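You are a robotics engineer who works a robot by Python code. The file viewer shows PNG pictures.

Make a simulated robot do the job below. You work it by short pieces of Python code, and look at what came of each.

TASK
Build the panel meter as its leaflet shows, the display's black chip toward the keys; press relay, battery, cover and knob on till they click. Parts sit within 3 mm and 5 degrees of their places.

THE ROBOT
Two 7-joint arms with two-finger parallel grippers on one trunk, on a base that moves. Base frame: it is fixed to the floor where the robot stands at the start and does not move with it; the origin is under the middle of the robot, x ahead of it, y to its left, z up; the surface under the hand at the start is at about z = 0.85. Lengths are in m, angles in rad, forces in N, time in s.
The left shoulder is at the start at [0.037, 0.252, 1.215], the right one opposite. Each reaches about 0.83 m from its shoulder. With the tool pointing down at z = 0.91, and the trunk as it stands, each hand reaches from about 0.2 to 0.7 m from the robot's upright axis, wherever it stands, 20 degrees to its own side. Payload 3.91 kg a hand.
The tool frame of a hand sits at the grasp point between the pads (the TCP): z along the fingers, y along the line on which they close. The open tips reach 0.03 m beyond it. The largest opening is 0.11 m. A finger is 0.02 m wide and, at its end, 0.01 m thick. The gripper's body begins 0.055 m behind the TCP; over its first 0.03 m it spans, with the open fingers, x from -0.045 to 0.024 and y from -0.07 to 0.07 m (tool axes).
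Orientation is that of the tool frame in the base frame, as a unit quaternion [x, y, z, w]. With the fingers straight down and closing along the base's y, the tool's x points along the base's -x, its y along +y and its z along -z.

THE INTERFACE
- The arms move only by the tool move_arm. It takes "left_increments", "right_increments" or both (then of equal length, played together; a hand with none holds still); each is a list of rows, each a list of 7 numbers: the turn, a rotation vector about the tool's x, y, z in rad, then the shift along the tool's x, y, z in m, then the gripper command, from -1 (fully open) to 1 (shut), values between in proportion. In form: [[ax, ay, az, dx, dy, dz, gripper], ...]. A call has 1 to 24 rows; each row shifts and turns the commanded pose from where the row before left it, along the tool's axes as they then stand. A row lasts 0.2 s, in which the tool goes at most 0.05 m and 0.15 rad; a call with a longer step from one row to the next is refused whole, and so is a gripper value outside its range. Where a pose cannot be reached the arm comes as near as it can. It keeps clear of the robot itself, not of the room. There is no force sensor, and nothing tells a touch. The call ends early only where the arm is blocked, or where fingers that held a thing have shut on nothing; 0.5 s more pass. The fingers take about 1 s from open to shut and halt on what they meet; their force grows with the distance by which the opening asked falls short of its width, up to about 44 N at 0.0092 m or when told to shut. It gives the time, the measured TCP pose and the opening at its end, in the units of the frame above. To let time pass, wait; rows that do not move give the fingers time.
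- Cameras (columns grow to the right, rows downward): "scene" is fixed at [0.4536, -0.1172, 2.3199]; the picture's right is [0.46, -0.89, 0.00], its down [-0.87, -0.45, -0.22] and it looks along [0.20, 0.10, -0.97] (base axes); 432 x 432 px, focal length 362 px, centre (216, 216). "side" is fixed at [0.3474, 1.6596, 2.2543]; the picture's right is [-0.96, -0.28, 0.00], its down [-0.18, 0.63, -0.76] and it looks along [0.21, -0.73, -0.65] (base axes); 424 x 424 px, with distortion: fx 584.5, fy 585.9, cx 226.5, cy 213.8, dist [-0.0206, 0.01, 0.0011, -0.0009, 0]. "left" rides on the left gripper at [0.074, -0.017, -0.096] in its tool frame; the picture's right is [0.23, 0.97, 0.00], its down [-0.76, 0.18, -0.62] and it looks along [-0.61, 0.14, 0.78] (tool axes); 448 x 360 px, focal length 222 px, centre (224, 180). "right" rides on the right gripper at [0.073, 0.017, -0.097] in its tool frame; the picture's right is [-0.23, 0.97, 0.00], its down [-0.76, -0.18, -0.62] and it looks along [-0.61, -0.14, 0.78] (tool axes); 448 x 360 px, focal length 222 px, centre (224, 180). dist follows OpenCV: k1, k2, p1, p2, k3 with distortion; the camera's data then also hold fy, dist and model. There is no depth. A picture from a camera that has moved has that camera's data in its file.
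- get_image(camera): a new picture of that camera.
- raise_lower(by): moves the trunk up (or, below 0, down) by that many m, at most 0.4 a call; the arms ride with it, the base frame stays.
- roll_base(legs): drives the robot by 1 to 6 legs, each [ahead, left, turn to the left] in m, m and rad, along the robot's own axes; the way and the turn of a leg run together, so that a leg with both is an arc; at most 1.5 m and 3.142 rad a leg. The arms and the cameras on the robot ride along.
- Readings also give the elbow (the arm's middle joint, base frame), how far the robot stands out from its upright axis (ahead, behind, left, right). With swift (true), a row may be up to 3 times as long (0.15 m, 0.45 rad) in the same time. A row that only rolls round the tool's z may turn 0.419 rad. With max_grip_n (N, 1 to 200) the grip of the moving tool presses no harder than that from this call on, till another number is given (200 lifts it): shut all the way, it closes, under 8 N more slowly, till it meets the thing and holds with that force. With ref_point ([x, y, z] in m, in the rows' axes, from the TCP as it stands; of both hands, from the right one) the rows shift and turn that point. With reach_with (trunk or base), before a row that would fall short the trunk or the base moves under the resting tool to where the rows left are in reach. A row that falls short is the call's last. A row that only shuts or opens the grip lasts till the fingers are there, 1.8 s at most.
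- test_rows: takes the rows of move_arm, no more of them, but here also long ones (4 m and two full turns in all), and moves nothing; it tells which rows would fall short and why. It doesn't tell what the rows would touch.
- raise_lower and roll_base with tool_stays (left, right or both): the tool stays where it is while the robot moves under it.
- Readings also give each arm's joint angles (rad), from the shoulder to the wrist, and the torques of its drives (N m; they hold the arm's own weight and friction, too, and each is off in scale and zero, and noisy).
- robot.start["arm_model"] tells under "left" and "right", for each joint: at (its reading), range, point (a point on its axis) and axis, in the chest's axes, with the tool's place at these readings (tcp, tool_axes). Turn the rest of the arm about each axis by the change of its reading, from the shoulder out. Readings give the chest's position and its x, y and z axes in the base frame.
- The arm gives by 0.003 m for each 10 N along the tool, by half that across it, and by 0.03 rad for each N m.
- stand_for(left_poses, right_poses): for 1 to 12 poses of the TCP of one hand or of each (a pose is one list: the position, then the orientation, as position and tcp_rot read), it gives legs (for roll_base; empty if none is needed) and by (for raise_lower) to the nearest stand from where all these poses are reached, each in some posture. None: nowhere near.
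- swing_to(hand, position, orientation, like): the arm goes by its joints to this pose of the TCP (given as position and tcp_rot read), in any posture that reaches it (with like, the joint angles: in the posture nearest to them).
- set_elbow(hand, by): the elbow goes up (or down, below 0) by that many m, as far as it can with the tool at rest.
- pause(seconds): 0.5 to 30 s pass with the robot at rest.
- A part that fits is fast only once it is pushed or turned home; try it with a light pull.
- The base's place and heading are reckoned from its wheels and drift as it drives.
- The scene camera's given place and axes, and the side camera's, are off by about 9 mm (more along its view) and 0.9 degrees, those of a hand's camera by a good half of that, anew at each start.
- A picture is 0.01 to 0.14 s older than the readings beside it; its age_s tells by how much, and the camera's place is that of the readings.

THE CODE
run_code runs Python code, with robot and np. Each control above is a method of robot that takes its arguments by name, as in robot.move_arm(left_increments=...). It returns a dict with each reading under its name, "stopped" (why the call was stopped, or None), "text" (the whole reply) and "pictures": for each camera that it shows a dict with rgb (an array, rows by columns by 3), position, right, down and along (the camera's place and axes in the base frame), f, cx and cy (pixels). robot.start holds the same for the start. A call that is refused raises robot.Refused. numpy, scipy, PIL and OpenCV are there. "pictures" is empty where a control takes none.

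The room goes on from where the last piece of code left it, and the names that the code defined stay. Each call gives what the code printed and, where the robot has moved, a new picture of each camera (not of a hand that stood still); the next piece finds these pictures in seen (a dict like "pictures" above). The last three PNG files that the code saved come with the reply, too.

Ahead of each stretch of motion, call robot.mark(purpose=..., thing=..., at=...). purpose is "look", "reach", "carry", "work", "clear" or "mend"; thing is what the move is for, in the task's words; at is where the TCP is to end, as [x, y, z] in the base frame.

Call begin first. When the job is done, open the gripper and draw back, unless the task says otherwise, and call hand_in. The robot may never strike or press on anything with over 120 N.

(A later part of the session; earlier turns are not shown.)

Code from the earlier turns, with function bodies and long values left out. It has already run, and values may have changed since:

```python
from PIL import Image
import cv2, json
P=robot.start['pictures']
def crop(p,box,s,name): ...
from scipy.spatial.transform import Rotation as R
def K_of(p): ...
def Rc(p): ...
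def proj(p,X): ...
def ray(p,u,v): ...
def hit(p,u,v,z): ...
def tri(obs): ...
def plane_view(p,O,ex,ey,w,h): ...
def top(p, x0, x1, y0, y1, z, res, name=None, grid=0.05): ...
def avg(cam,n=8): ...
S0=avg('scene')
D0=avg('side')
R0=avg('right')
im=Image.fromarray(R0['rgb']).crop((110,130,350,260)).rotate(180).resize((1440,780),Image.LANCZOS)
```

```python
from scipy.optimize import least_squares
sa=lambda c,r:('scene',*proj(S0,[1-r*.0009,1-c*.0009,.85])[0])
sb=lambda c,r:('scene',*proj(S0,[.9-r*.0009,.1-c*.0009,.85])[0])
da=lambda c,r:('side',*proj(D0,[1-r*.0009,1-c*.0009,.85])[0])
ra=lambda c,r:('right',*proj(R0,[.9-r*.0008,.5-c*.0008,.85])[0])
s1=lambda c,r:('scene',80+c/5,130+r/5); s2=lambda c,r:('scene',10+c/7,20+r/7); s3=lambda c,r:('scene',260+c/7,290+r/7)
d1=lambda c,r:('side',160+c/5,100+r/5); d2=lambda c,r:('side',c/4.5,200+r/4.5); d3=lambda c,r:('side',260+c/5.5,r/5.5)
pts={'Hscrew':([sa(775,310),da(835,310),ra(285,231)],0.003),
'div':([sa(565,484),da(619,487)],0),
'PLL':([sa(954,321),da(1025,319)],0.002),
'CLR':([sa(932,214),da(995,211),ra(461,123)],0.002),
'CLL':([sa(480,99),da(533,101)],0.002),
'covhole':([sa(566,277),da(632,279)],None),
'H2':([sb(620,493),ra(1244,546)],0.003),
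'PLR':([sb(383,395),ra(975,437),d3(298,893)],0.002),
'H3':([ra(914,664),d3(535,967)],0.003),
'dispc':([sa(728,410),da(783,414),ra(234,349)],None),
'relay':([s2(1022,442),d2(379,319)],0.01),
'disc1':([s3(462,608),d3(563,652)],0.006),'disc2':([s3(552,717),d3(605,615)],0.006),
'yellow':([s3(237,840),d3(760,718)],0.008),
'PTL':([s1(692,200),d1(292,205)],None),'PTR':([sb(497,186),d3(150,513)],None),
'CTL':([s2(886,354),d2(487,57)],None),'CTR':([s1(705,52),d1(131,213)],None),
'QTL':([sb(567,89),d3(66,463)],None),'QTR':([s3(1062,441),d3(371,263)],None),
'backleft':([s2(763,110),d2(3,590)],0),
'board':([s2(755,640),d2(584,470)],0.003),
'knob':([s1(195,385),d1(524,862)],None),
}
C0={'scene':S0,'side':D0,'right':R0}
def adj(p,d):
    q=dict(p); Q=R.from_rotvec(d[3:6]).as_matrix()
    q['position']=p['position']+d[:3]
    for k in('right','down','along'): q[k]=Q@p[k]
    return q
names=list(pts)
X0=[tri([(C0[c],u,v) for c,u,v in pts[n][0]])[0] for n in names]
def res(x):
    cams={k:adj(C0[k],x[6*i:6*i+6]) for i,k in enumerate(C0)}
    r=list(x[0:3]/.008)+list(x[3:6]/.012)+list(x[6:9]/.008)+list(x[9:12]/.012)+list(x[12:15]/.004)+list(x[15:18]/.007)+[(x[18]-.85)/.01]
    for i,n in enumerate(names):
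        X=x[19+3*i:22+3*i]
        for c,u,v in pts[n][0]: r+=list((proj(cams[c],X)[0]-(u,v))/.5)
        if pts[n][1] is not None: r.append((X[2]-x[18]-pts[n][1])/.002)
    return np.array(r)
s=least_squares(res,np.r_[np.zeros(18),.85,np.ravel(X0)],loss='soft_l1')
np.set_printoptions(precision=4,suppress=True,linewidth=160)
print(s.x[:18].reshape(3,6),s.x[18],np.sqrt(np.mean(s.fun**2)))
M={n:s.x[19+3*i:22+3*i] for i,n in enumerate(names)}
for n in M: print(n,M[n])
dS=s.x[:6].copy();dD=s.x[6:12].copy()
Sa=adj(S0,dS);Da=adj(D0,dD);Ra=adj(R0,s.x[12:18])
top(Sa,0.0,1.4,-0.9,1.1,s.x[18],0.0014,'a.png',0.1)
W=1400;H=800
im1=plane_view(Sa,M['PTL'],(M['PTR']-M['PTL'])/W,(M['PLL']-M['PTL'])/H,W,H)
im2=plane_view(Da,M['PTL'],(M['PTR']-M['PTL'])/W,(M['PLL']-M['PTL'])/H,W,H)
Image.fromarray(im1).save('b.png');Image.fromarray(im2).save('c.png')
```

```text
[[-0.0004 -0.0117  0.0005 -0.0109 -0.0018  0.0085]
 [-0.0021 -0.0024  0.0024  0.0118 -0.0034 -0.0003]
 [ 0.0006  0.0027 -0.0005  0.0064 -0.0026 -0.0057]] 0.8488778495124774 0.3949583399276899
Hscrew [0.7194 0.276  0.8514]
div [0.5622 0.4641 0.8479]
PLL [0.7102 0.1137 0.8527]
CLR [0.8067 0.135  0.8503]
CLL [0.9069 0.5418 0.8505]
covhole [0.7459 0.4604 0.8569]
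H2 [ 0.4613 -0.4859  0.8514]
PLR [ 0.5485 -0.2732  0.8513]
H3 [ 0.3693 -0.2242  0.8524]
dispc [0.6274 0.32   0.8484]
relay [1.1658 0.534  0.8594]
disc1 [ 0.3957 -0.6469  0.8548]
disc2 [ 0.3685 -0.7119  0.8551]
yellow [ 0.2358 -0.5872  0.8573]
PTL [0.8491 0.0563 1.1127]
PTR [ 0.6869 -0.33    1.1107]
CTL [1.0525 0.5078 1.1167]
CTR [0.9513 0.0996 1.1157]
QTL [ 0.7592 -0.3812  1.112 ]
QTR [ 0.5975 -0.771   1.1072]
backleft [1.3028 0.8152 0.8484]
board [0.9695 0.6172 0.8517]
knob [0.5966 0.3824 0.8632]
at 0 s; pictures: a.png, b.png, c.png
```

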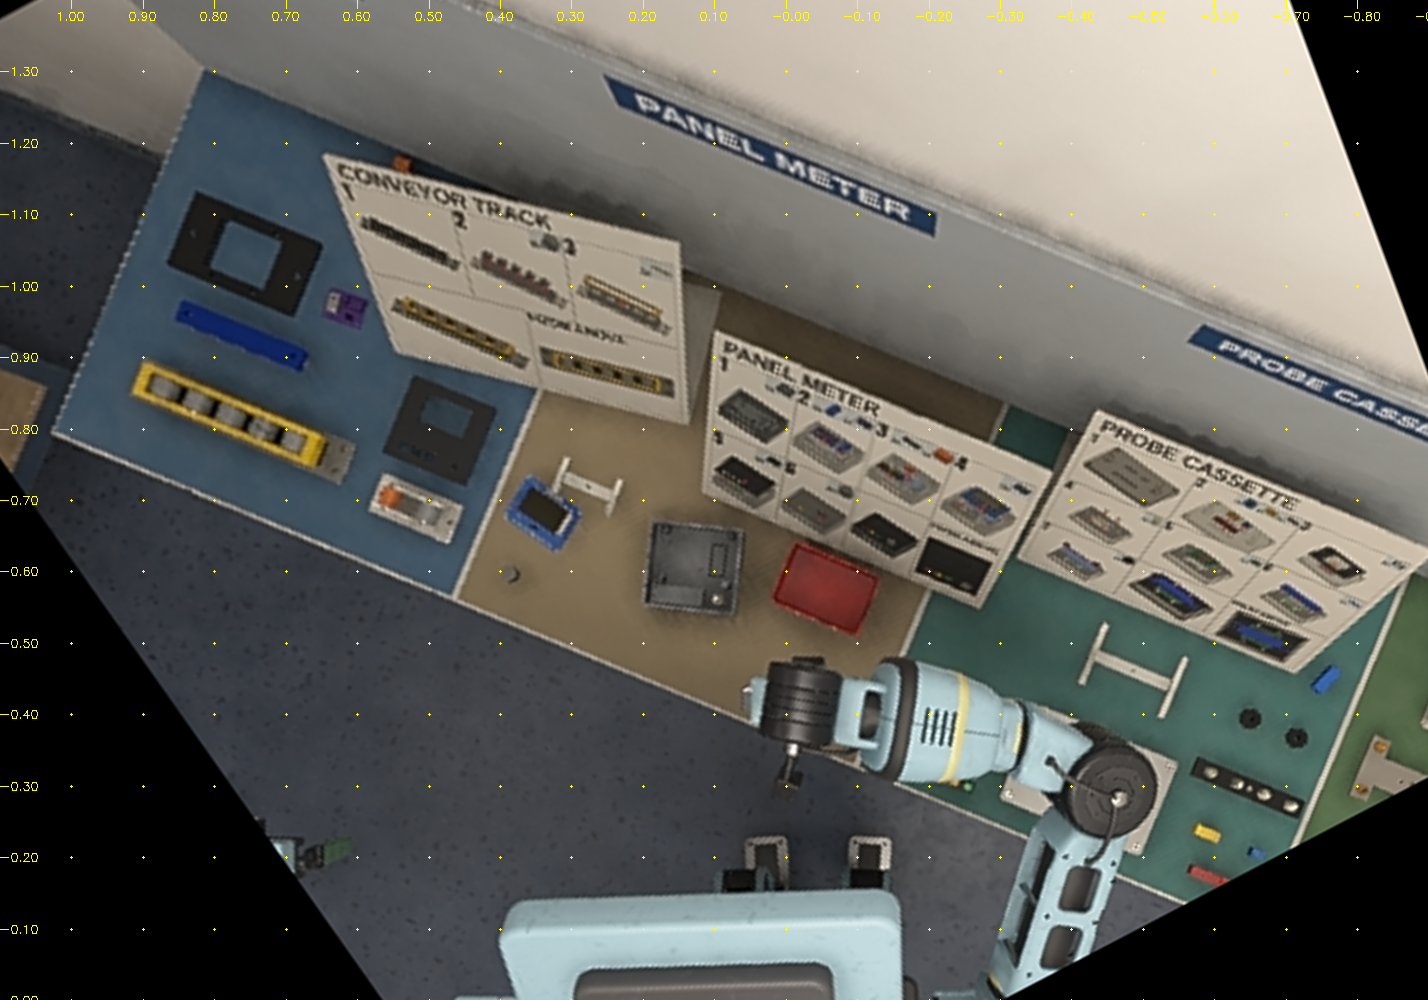

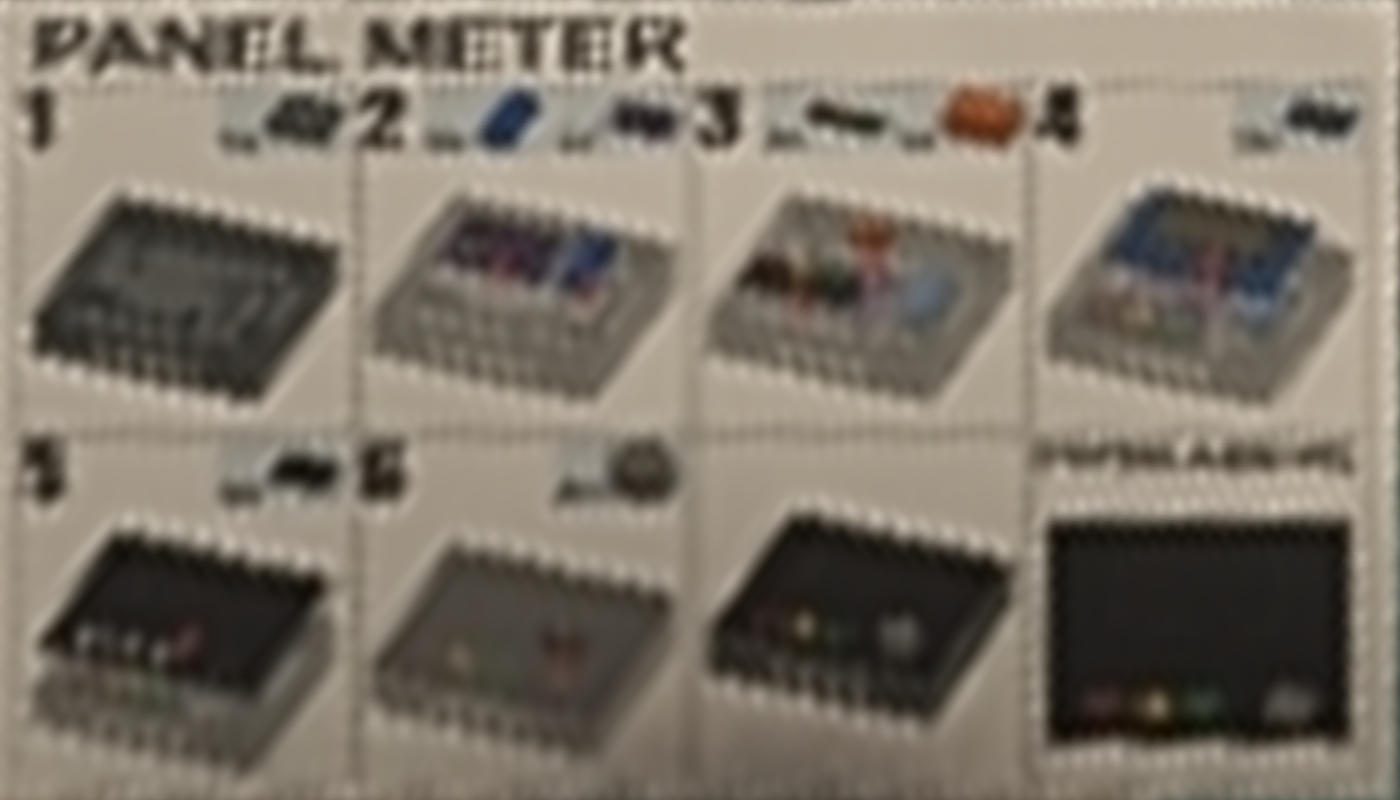

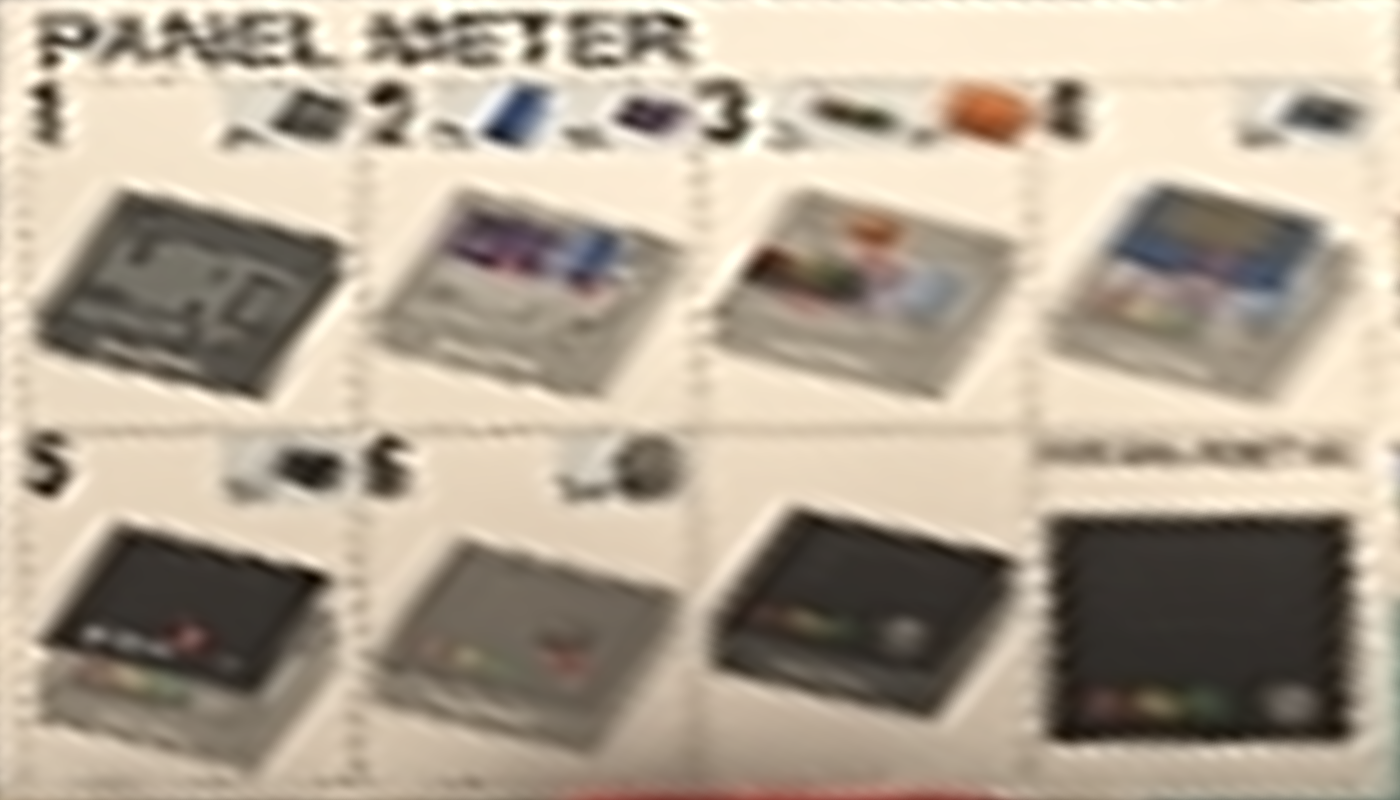

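```python
from scipy.spatial.transform import Slerp
ZT=0.849
last=dict(robot.start)
G={'left':-1.,'right':-1.}
def upd(r):
    for k,v in r.items():
        if k!='pictures': last[k]=v
    return r
def pose(h,r=None):
    r=r or last
    return np.array(r[h+'_position'],float),R.from_quat(r[h+'_tcp_rot'])
DOWN=R.from_quat([0,1,0,0])
def ori(yaw,pitch=0,roll=0):
    # yaw about z (deg); pitch>0: fingers point forward (away from camera side); roll about heading
    return R.from_euler('z',yaw,degrees=True)*R.from_euler('x',roll,degrees=True)*R.from_euler('y',-pitch,degrees=True)*DOWN
def g_of(w): return float(np.clip(1-2*w/0.11,-1,1))
def rows_from(p,q,seq):
    rows=[]
    for p2,q2,g in seq:
        rows.append([*(q.inv()*q2).as_rotvec(),*q.inv().apply(np.array(p2)-p),g]); p,q=np.array(p2,float),q2
    return [[float(a) for a in r] for r in rows]
def seq_of(p,q,g,wps,v=0.045,w=0.14):
    seq=[]
    for wp in wps:
        p2=np.array(wp[0],float); q2=wp[1] if wp[1] is not None else q; g2=wp[2] if len(wp)>2 and wp[2] is not None else g
        vv=wp[3] if len(wp)>3 else v
        rv=(q.inv()*q2).as_rotvec()
        n=int(vv) if vv>=1 else max(1,int(np.ceil(max(np.linalg.norm(p2-p)/vv,np.linalg.norm(rv)/w)-1e-9)))
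        for i in range(1,n+1): seq.append((p+(p2-p)*i/n,q*R.from_rotvec(rv*i/n),g2))
        p,q,g=p2,q2,g2
    return seq
def plan(h,wps,start=None,**k):
    p,q=start or pose(h); return rows_from(p,q,seq_of(p,q,G[h],wps,**k))
def show(h,r=None):
    r=r or last; p,q=pose(h,r)
    print(h,p,'ypr',(q*DOWN.inv()).as_euler('ZXY',degrees=True)[[0,2,1]]*[1,-1,1],'w',r[h+'_gripper_width'],'q',r[h+'_joint angles'],'tau',r[h+'_joint torques'],'elb',r[h+'_elbow'])
th=np.arctan2(*(M['PLL']-M['PLR'])[:2]);print(np.degrees(th))
nb=np.array([np.cos(th),-np.sin(th),0]);eb=np.array([np.sin(th),np.cos(th),0]);Z=np.array([0,0,1.])
tgt=M['PTL']+.52*(M['PTR']-M['PTL'])+.33*(M['PLL']-M['PTL'])
nl=np.cross(M['PLL']-M['PTL'],M['PTR']-M['PTL']);nl/=np.linalg.norm(nl);print(nl)
q=ori(-16,38);cam=tgt+.185*nl
p=cam-q.apply([.073,.017,-.097]);print(p)
for t in ([0,.065,.03],[0,-.065,.03],[-.045,.07,-.055],[-.045,-.07,-.055]): print((p+q.apply(t)-tgt)@nl)
rows=plan('right',[(p,q)])
print(robot.test_rows(right_increments=rows)['text'])
```

```text
22.676858390858726
[-0.7991  0.3331  0.5005]
[ 0.6791 -0.1126  1.087 ]
0.045497141489392934
0.032503667412690194
0.10789822881324797
0.09390525673064495
every row is in reach
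at 0 s; pictures: scene, side
```

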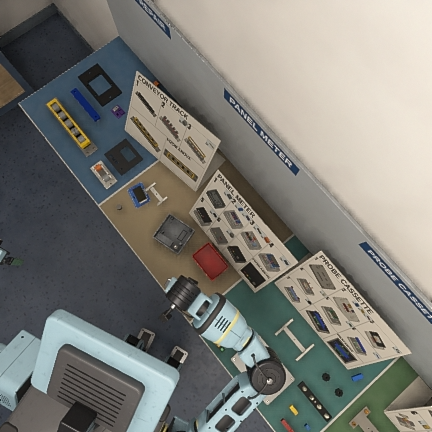

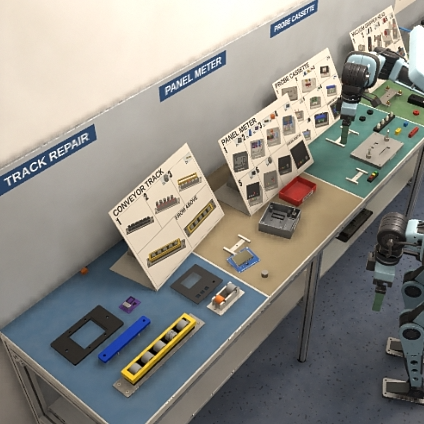

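```python
LOG={}
def snap(h,name,r=None):
    p=avg(h,4); p['tcp']=pose(h); p['hand']=h; p['w']=last[h+'_gripper_width']; p['base']=np.array(last['robot x, y, heading']); p['q']=np.array(last[h+'_joint angles']); LOG[name]=p; return p
def go(h,wps,start=None,v=0.045,w=0.14,**kw):
    rows=plan(h,wps,start=start,v=v,w=w)
    for i in range(0,len(rows),24):
        r=upd(robot.move_arm(**{h+'_increments':rows[i:i+24]},**kw)); G[h]=rows[min(i+23,len(rows)-1)][6]
        if r['stopped']: print('STOPPED',r['stopped']); break
    show(h); p,q=pose(h); qt=[x[1] for x in wps if x[1] is not None]
    print(' err mm',(p-np.array(wps[-1][0]))*1000,'deg',np.degrees((q*qt[-1].inv()).as_rotvec()) if qt else '', 't',r['t'])
    return r
p_read,q_read=p.copy(),q
pc=np.array([0.588,0.13,0.955]);qc=ori(-4,-6)
print(robot.test_rows(right_increments=plan('right',[(pc,qc),([0.6,0.02,1.04],ori(-9,12)),(p_read,q_read)]))['text'])
```

```text
right hand would fall short: row 7, 8 (row 7: the arm would meet the robot's body; short by 0.03 m and 0.017 rad; another posture of the arm reaches the last pose; with reach_with the robot looks for a place from which the rows are in reach)
at 0 s; pictures: scene, side
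```

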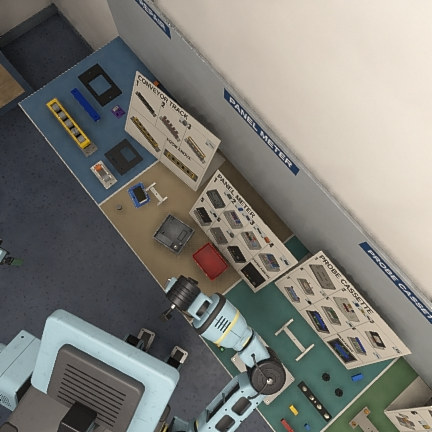

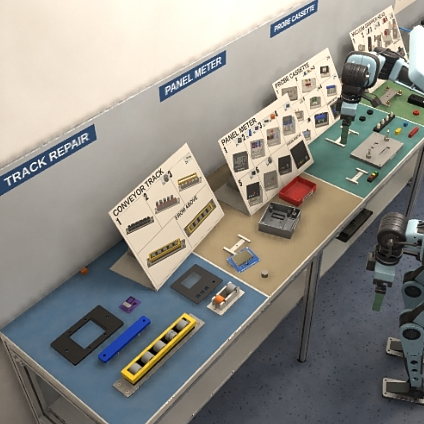

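```python
AM=robot.start['arm_model']
def chest(r=None):
    r=r or last; return np.array(r['chest position']),np.array(r['chest axes']).T
def fk(h,qj,ch=None):
    m=AM[h]; T=np.eye(3); t=np.zeros(3); pts=[]
    for i in range(7):
        a=np.array(m['axis'][i]);o=np.array(m['point'][i]); Ri=R.from_rotvec(a/np.linalg.norm(a)*(qj[i]-m['at'][i])).as_matrix()
        pts.append(T@o+t); t=t+T@(o-Ri@o); T=T@Ri
    c,C=ch or chest()
    return C@(T@np.array(m['tcp'])+t)+c, R.from_matrix(C@T@np.array(m['tool_axes']).T), np.array(pts)@C.T+c
for h in('left','right'):
    p,q,pp=fk(h,last[h+'_joint angles']);print(p,q.as_quat());print(pp)
for pc,qc in [([0.585,0.12,0.97],ori(10,3)),([0.59,0.12,0.965],ori(0,8)),([0.585,0.11,0.97],ori(0,0,10)),([0.59,0.12,0.96],ori(15,10))]:
    print(robot.test_rows(right_increments=plan('right',[(pc,qc),([0.6,0.02,1.04],ori(-9,18)),(p_read,q_read)]))['text'])
```

```text
[0.2513 0.5586 1.1005] [-0.0005  1.      0.0002 -0.0003]
[[ 0.0371  0.1819  1.2139]
 [ 0.0371  0.2519  1.2139]
 [ 0.0005  0.3407  1.2413]
 [-0.0569  0.5588  1.3068]
 [ 0.044   0.5782  1.3071]
 [ 0.2514  0.5585  1.2905]
 [ 0.2513  0.5585  1.2355]]
[ 0.4279 -0.0616  1.1748] [0.0015 1.     0.0004 0.0001]
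[[ 0.0371 -0.1821  1.2139]
 [ 0.0371 -0.2521  1.2139]
 [ 0.1285 -0.2888  1.23  ]
 [ 0.3511 -0.3475  1.2767]
 [ 0.3951 -0.2605  1.3092]
 [ 0.4279 -0.0619  1.3648]
 [ 0.4279 -0.0618  1.3098]]
right hand would fall short: row 8 (row 8: the arm would meet the robot's body; short by 0.037 m and 0.017 rad; another posture of the arm reaches the last pose; with reach_with the robot looks for a place from which the rows are in reach)
right hand would fall short: row 8 (row 8: the arm would meet the robot's body; short by 0.028 m and 0.017 rad; another posture of the arm reaches the last pose; with reach_with the robot looks for a place from which the rows are in reach)
right hand would fall short: row 7 (row 7: the arm would meet the robot's body; short by 0.008 m and 0.0 rad; another posture of the arm reaches the last pose; with reach_with the robot looks for a place from which the rows are in reach)
right hand would fall short: row 8 (row 8: the arm would meet the robot's body; short by 0.017 m and 0.017 rad; another posture of the arm reaches the last pose; with reach_with the robot looks for a place from which the rows are in reach)
at 0 s; pictures: scene, side
```

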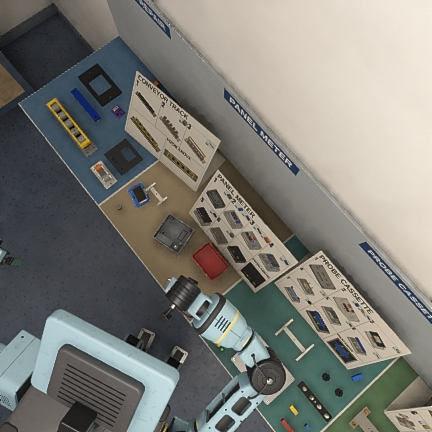

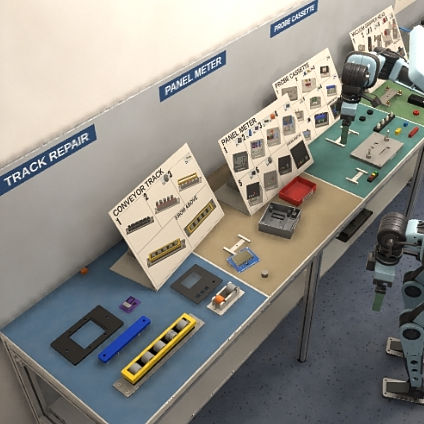

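```python
pc,qc=[0.585,0.115,0.975],ori(8,10,7)
t=robot.test_rows(right_increments=plan('right',[(pc,qc),([0.6,0.02,1.04],ori(-6,20)),(p_read,q_read)]))['text'];print(t)
if 'every row' in t:
    robot.mark(purpose='look',thing='panel meter case',at=pc)
    go('right',[(pc,qc)])
    p=snap('right','case0')
    Image.fromarray(p['rgb']).crop((100,0,400,240)).rotate(180).resize((1350,1080),Image.LANCZOS).save('a.png')
```

```text
every row is in reach
right [0.5865 0.1167 0.975 ] ypr [7.9642 9.6953 6.9341] w 0.1104 q [1.765, -0.26, -1.567, 0.661, -1.695, 1.304, -2.342] tau [20.58, -0.82, 4.85, 1.43, -0.34, -0.15, -0.17] elb [0.3511, -0.1344, 1.1812]
 err mm [1.5 1.7 0. ] deg [-0.1073  0.2903  0.0011] t 1.9
at 2 s; pictures: scene, right, side, a.png
```

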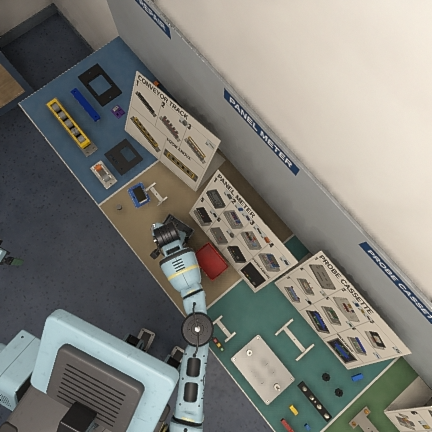

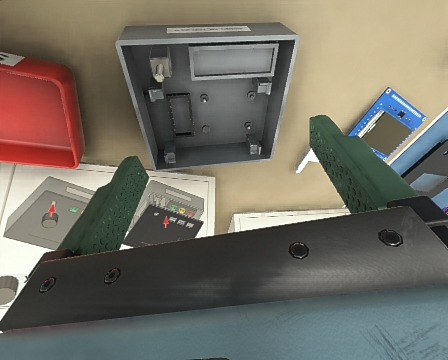

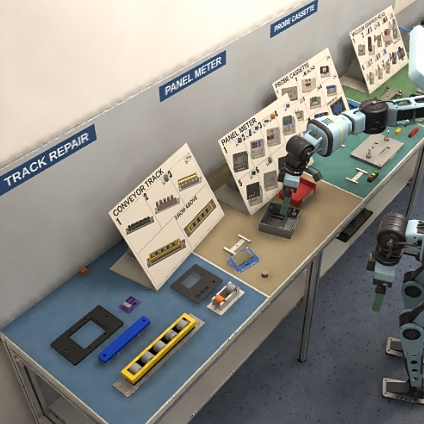

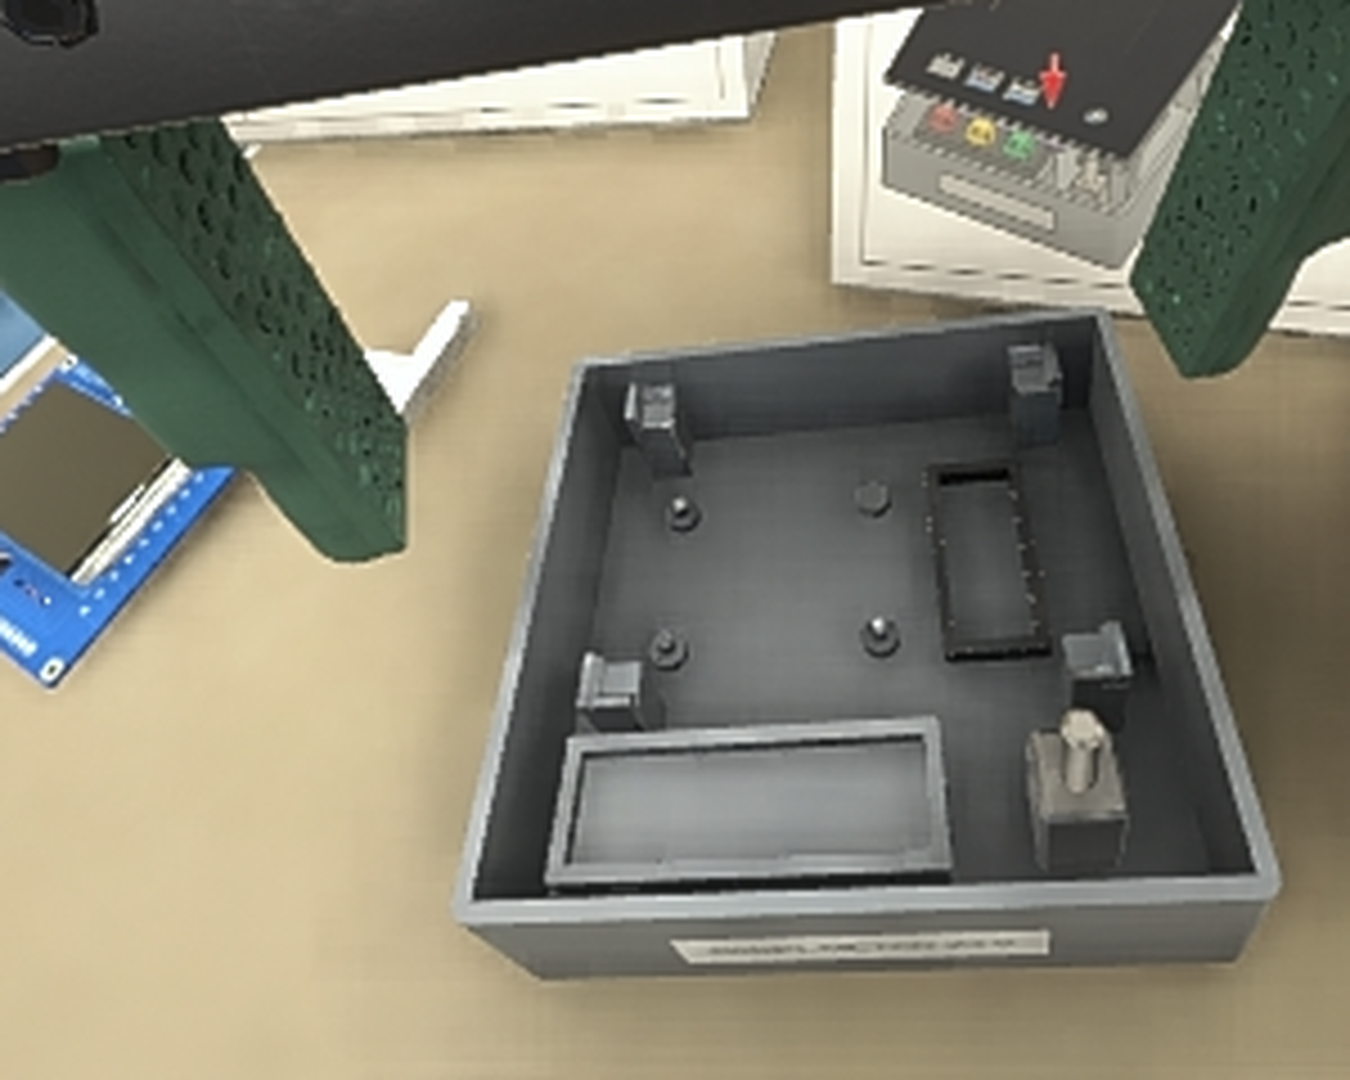

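```python
S1=adj(avg('scene'),dS);D1=adj(avg('side'),dD)
robot.mark(purpose='look',thing='leaflet',at=p_read.tolist())
go('right',[([0.6,0.02,1.04],ori(-6,20)),(p_read,q_read)])
p=snap('right','leaf')
W=1400;H=1000
im=plane_view(p,M['PTL']+.2*(M['PTR']-M['PTL'])+.08*(M['PLL']-M['PTL']),.6*(M['PTR']-M['PTL'])/W,.6*(M['PLL']-M['PTL'])/H,W,850)
Image.fromarray(im).save('a.png')
im=plane_view(p,M['PTL'],(M['PTR']-M['PTL'])/W,(M['PLL']-M['PTL'])/H,W,H)
Image.fromarray(im).save('b.png')
top(S1,0.1,0.7,-0.9,0.0,ZT+.008,0.0007,'c.png',0.05)
```

```text
right [ 0.6783 -0.1152  1.0862] ypr [-15.926   38.4334   0.0723] w 0.1104 q [2.002, 0.281, -1.728, 1.251, -2.066, 1.302, -1.791] tau [22.02, 0.03, 7.39, -0.14, -0.84, -0.09, -0.13] elb [0.3614, -0.3178, 1.2534]
 err mm [-0.8059 -2.5616 -0.7864] deg [-0.0497 -0.4366  0.0737] t 3.8
at 4 s; pictures: scene, right, side, a.png, b.png, c.png
```

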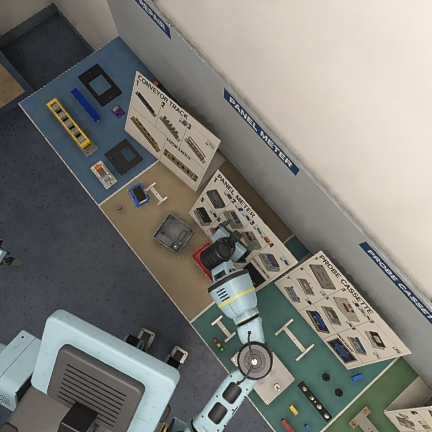

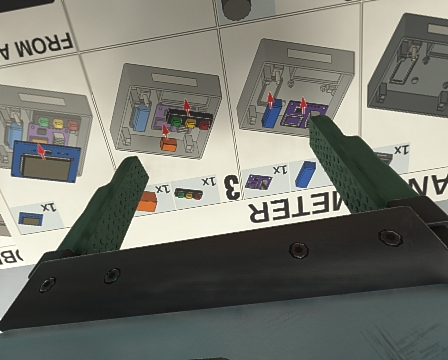

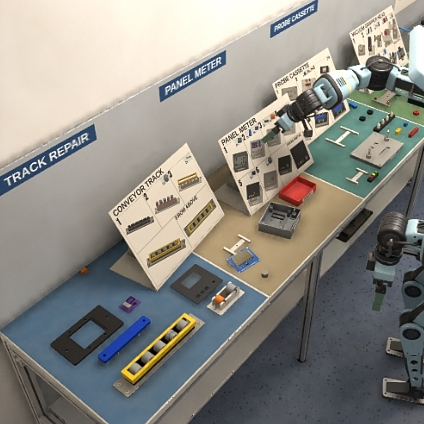

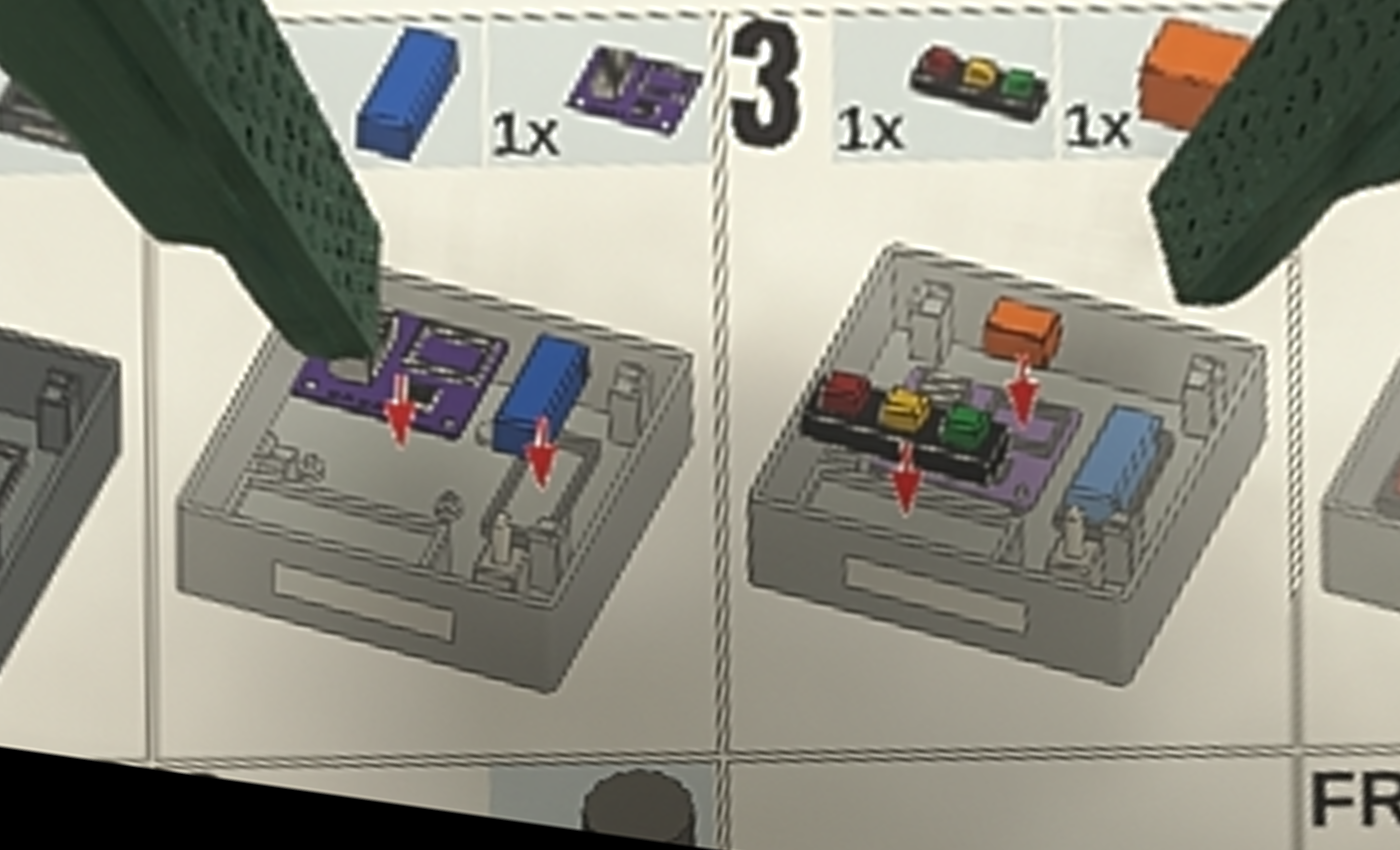

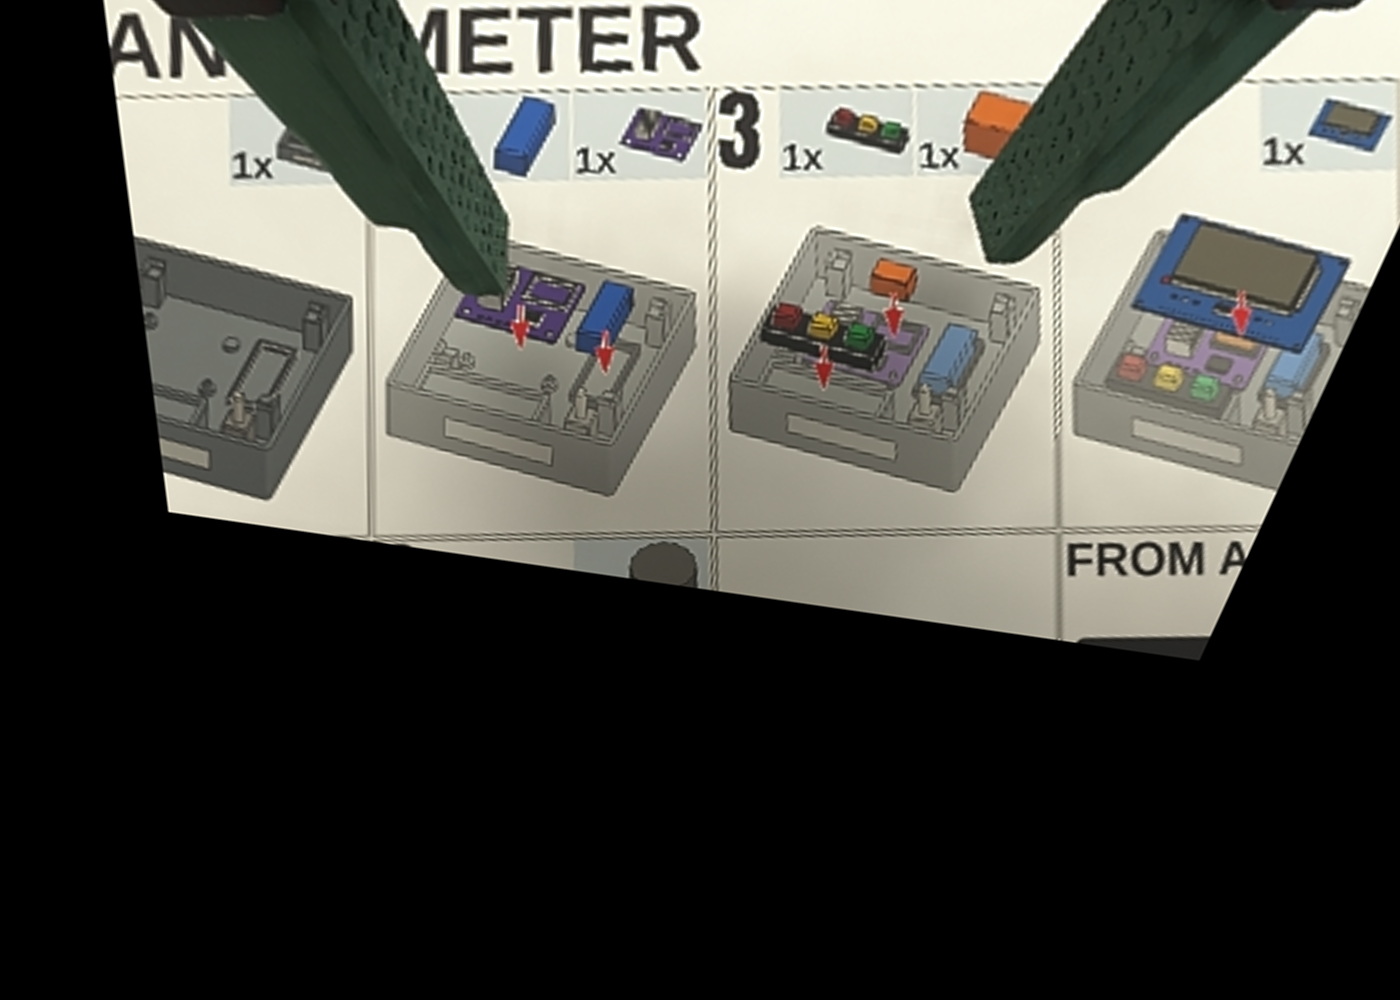

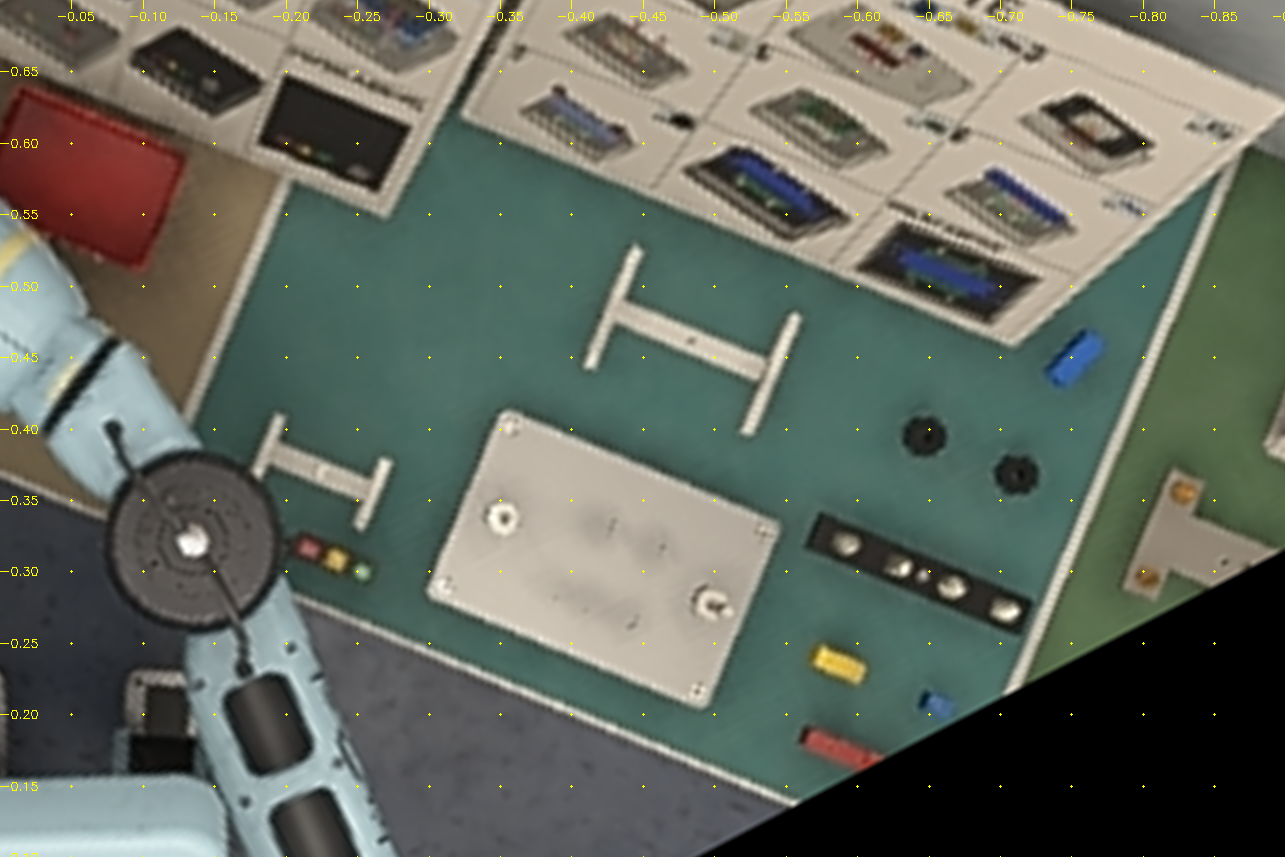

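```python
def view(p,box,s,name=None,lines=(),pts=(),ticks=10,gamma=1.0):
    x0,y0,x1,y1=box
    rgb=p['rgb'] if gamma==1 else (255*(p['rgb']/255.)**gamma).astype(np.uint8)
    im=np.array(Image.fromarray(rgb).crop(box).resize((int((x1-x0)*s),int((y1-y0)*s)),Image.BICUBIC))
    f=lambda uv:tuple(np.round(((uv-[x0,y0])*s-.5)*16).astype(int).tolist())
    for L in lines:
        uv=proj(p,L)
        for a,b in zip(uv[:-1],uv[1:]): cv2.line(im,f(a),f(b),(255,0,255),1,cv2.LINE_AA,4)
    for X in pts: cv2.circle(im,f(proj(p,X)[0]),40,(0,255,0),1,cv2.LINE_AA,4)
    if ticks:
        for u in range(-(-x0//ticks)*ticks,x1,ticks):
            c=int((u-x0)*s);cv2.line(im,(c,0),(c,6),(255,255,0),1);cv2.putText(im,str(u),(c-10,18),0,.35,(255,255,0),1)
        for u in range(-(-y0//ticks)*ticks,y1,ticks):
            c=int((u-y0)*s);cv2.line(im,(0,c),(6,c),(255,255,0),1);cv2.putText(im,str(u),(8,c+4),0,.35,(255,255,0),1)
    if name: Image.fromarray(im).save(name)
    return im
def intool(p):
    t,q=p['tcp'];o=dict(p);o['position']=q.inv().apply(p['position']-t)
    for k in('right','down','along'): o[k]=q.inv().apply(p[k])
    return o
pl=snap('left','l0')
def fing(w): return [np.array([[-.01,s*w/2,-.05],[-.01,s*w/2,.03],[.01,s*w/2,.03],[.01,s*w/2,-.05],[.01,s*w/2,.03],[.01,s*(w/2+.01),.03],[.01,s*(w/2+.01),0]]) for s in(1,-1)]
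for n,f in(('leaf','a.png'),('l0','b.png')):
    o=intool(LOG[n]);print({k:o[k] for k in('position','right','down','along')})
    view(o,(40,80,420,280),3.8,f,fing(.11),ticks=20,gamma=.7)
o=intool(LOG['case0']);print({k:o[k] for k in('position','right','down','along')})
D2=adj(avg('side'),dD)
a=view(D0,(350,200,424,320),8,gamma=.7);b=view(D0,(320,40,394,160),8,gamma=.7)
Image.fromarray(np.hstack([a,b])).save('c.png')
```

```text
{'position': array([ 0.0735,  0.0163, -0.0964]), 'right': array([-0.2274,  0.9738,  0.0008]), 'down': array([-0.7617, -0.1774, -0.6231]), 'along': array([-0.6066, -0.1423,  0.7822])}
{'position': array([ 0.0734, -0.0186, -0.0944]), 'right': array([0.2282, 0.9737, 0.0005]), 'down': array([-0.7599,  0.1784, -0.625 ]), 'along': array([-0.6087,  0.1423,  0.7806])}
{'position': array([ 0.0738,  0.0159, -0.0954]), 'right': array([-0.2269,  0.9739, -0.0009]), 'down': array([-0.761 , -0.1779, -0.624 ]), 'along': array([-0.6079, -0.1409,  0.7814])}
at 4 s; pictures: a.png, b.png, c.png
```

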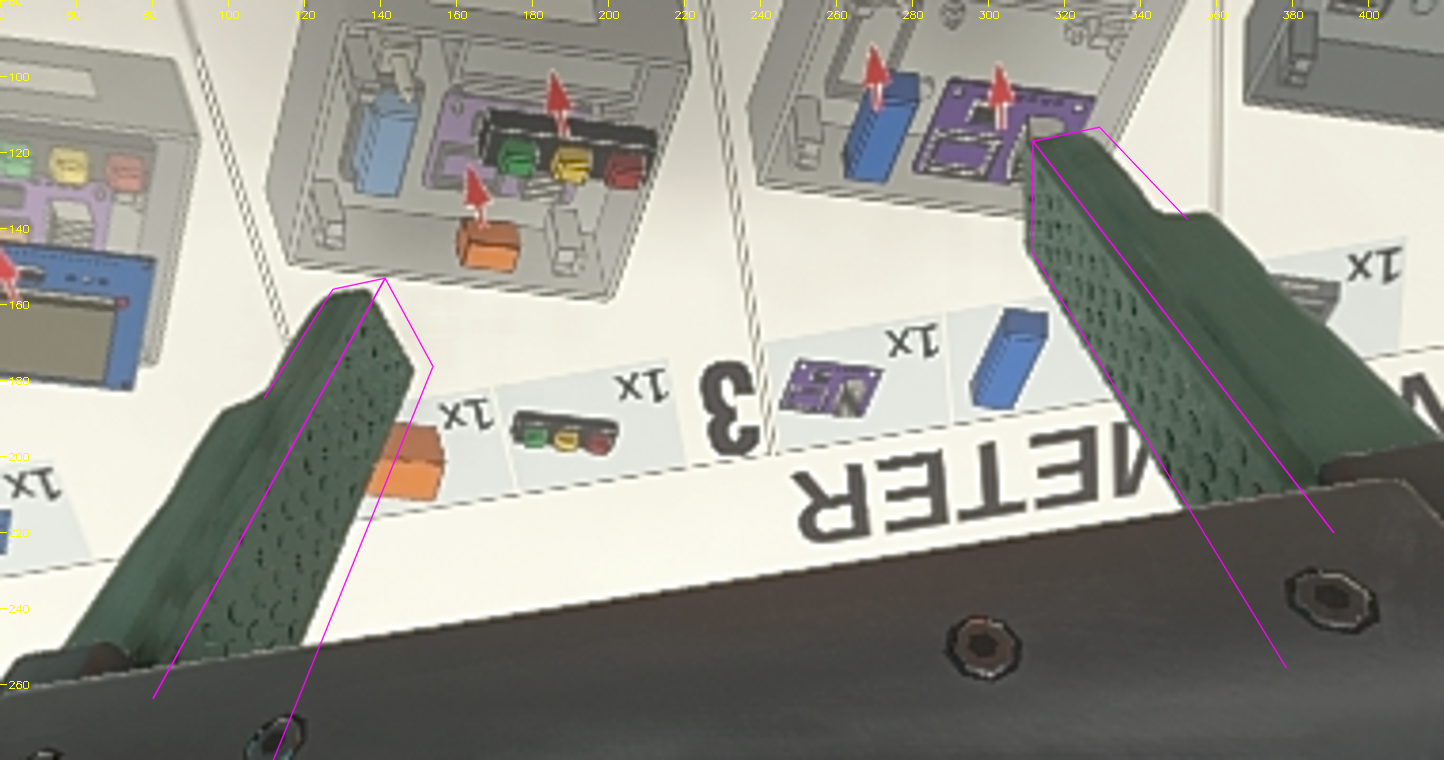

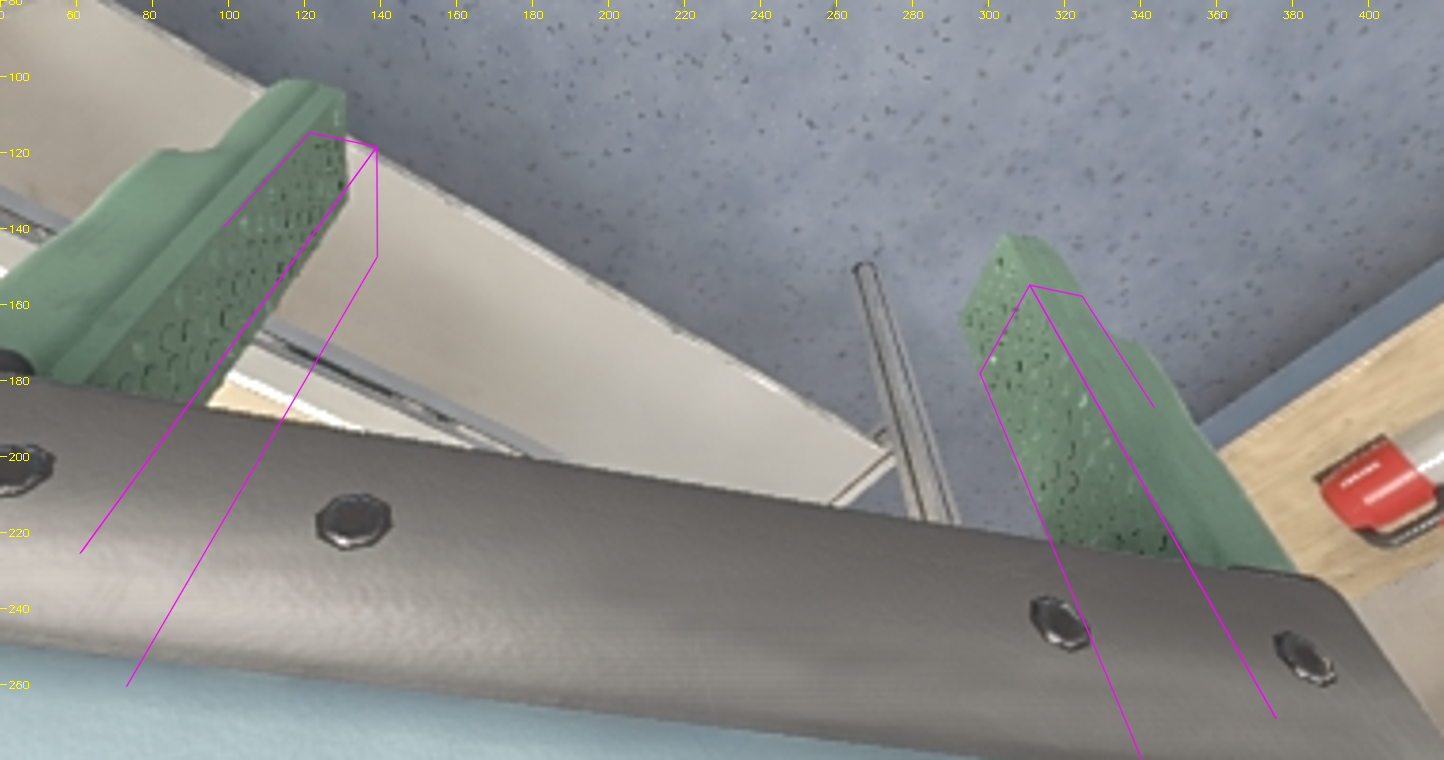

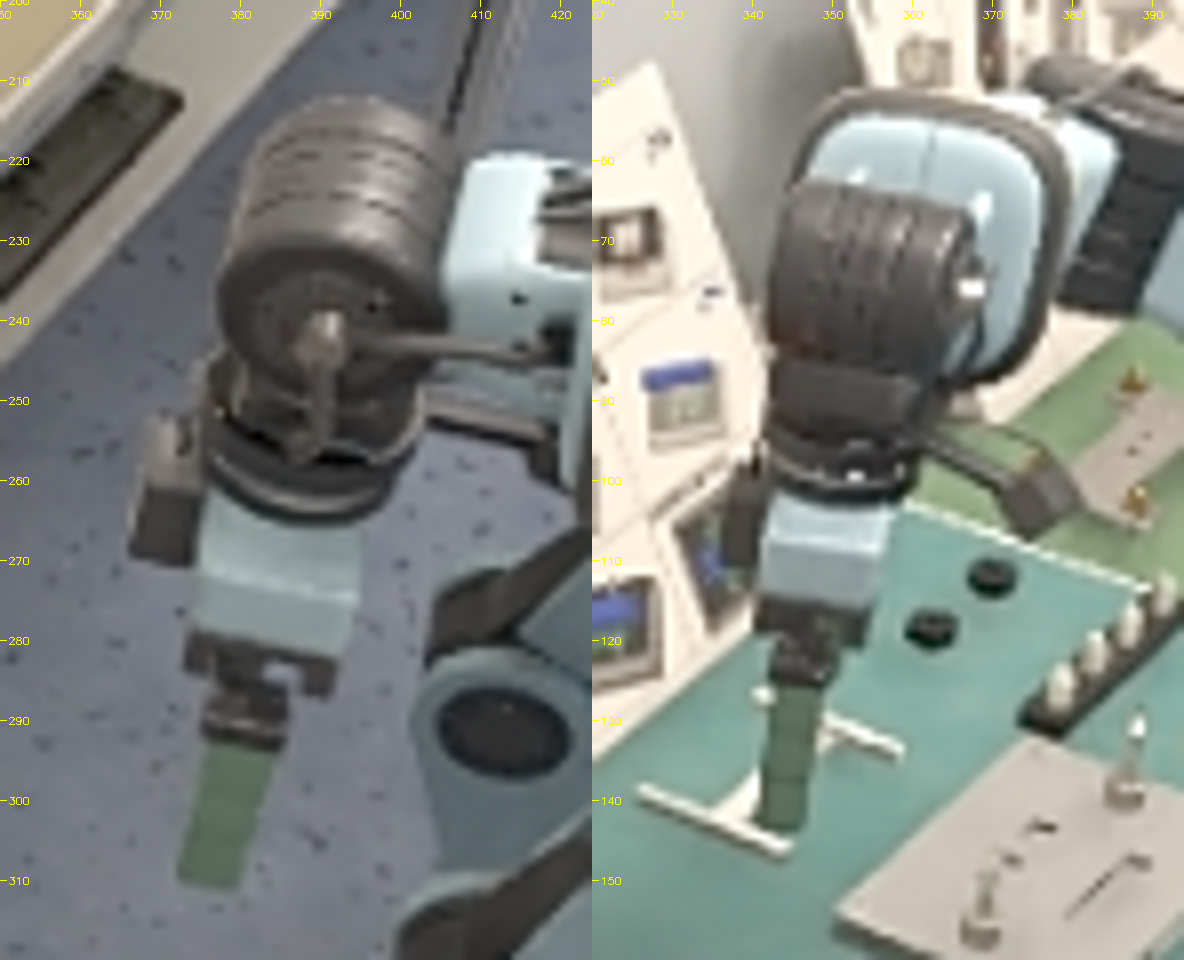

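```python
pr=LOG['case0'];pl=LOG['l0']
a=[view(pr,(110,145,160,195),12,gamma=.7),view(pr,(295,105,345,155),12,gamma=.7)]
b=[view(pl,(100,92,150,142),12),view(pl,(282,130,332,180),12)]
Image.fromarray(np.vstack([np.hstack(a),np.hstack(b)])).save('a.png')
sr=[(47,284),(112,276),(298,250),(390,238)];sl=[(42,203),(133,217),(319,244),(383,253)]
Image.fromarray(np.vstack([np.hstack([view(p,(u-16,v-16,u+16,v+16),10,gamma=.7) for u,v in ss]) for p,ss in((R0,sr),(pl,sl))])).save('b.png')
Image.fromarray(np.hstack([view(LOG['leaf'],(110,145,160,195),12,gamma=.7),view(LOG['leaf'],(295,105,345,155),12,gamma=.7)])).save('c.png')
for n in('case0','leaf'):
    p=LOG[n];t,q,_=fk('right',p['q']);o=dict(p);o['tcp']=(t,q);o=intool(o);print(n,t-p['tcp'][0],o['position'],o['along'],p['base'])
print(last['chest position'],last['left_position'])
```

```text
case0 [-0.0002 -0.001  -0.0015] [ 0.0732  0.0172 -0.0967] [-0.6073 -0.1418  0.7818] [-0.0008 -0.0007  0.001 ]
leaf [-0.0004  0.0003 -0.0009] [ 0.0726  0.0161 -0.0968] [-0.607  -0.1417  0.7819] [-0.0008 -0.0007  0.001 ]
[0.0179, -0.0003, 1.22] [0.251, 0.5582, 1.1025]
at 4 s; pictures: a.png, b.png, c.png
```

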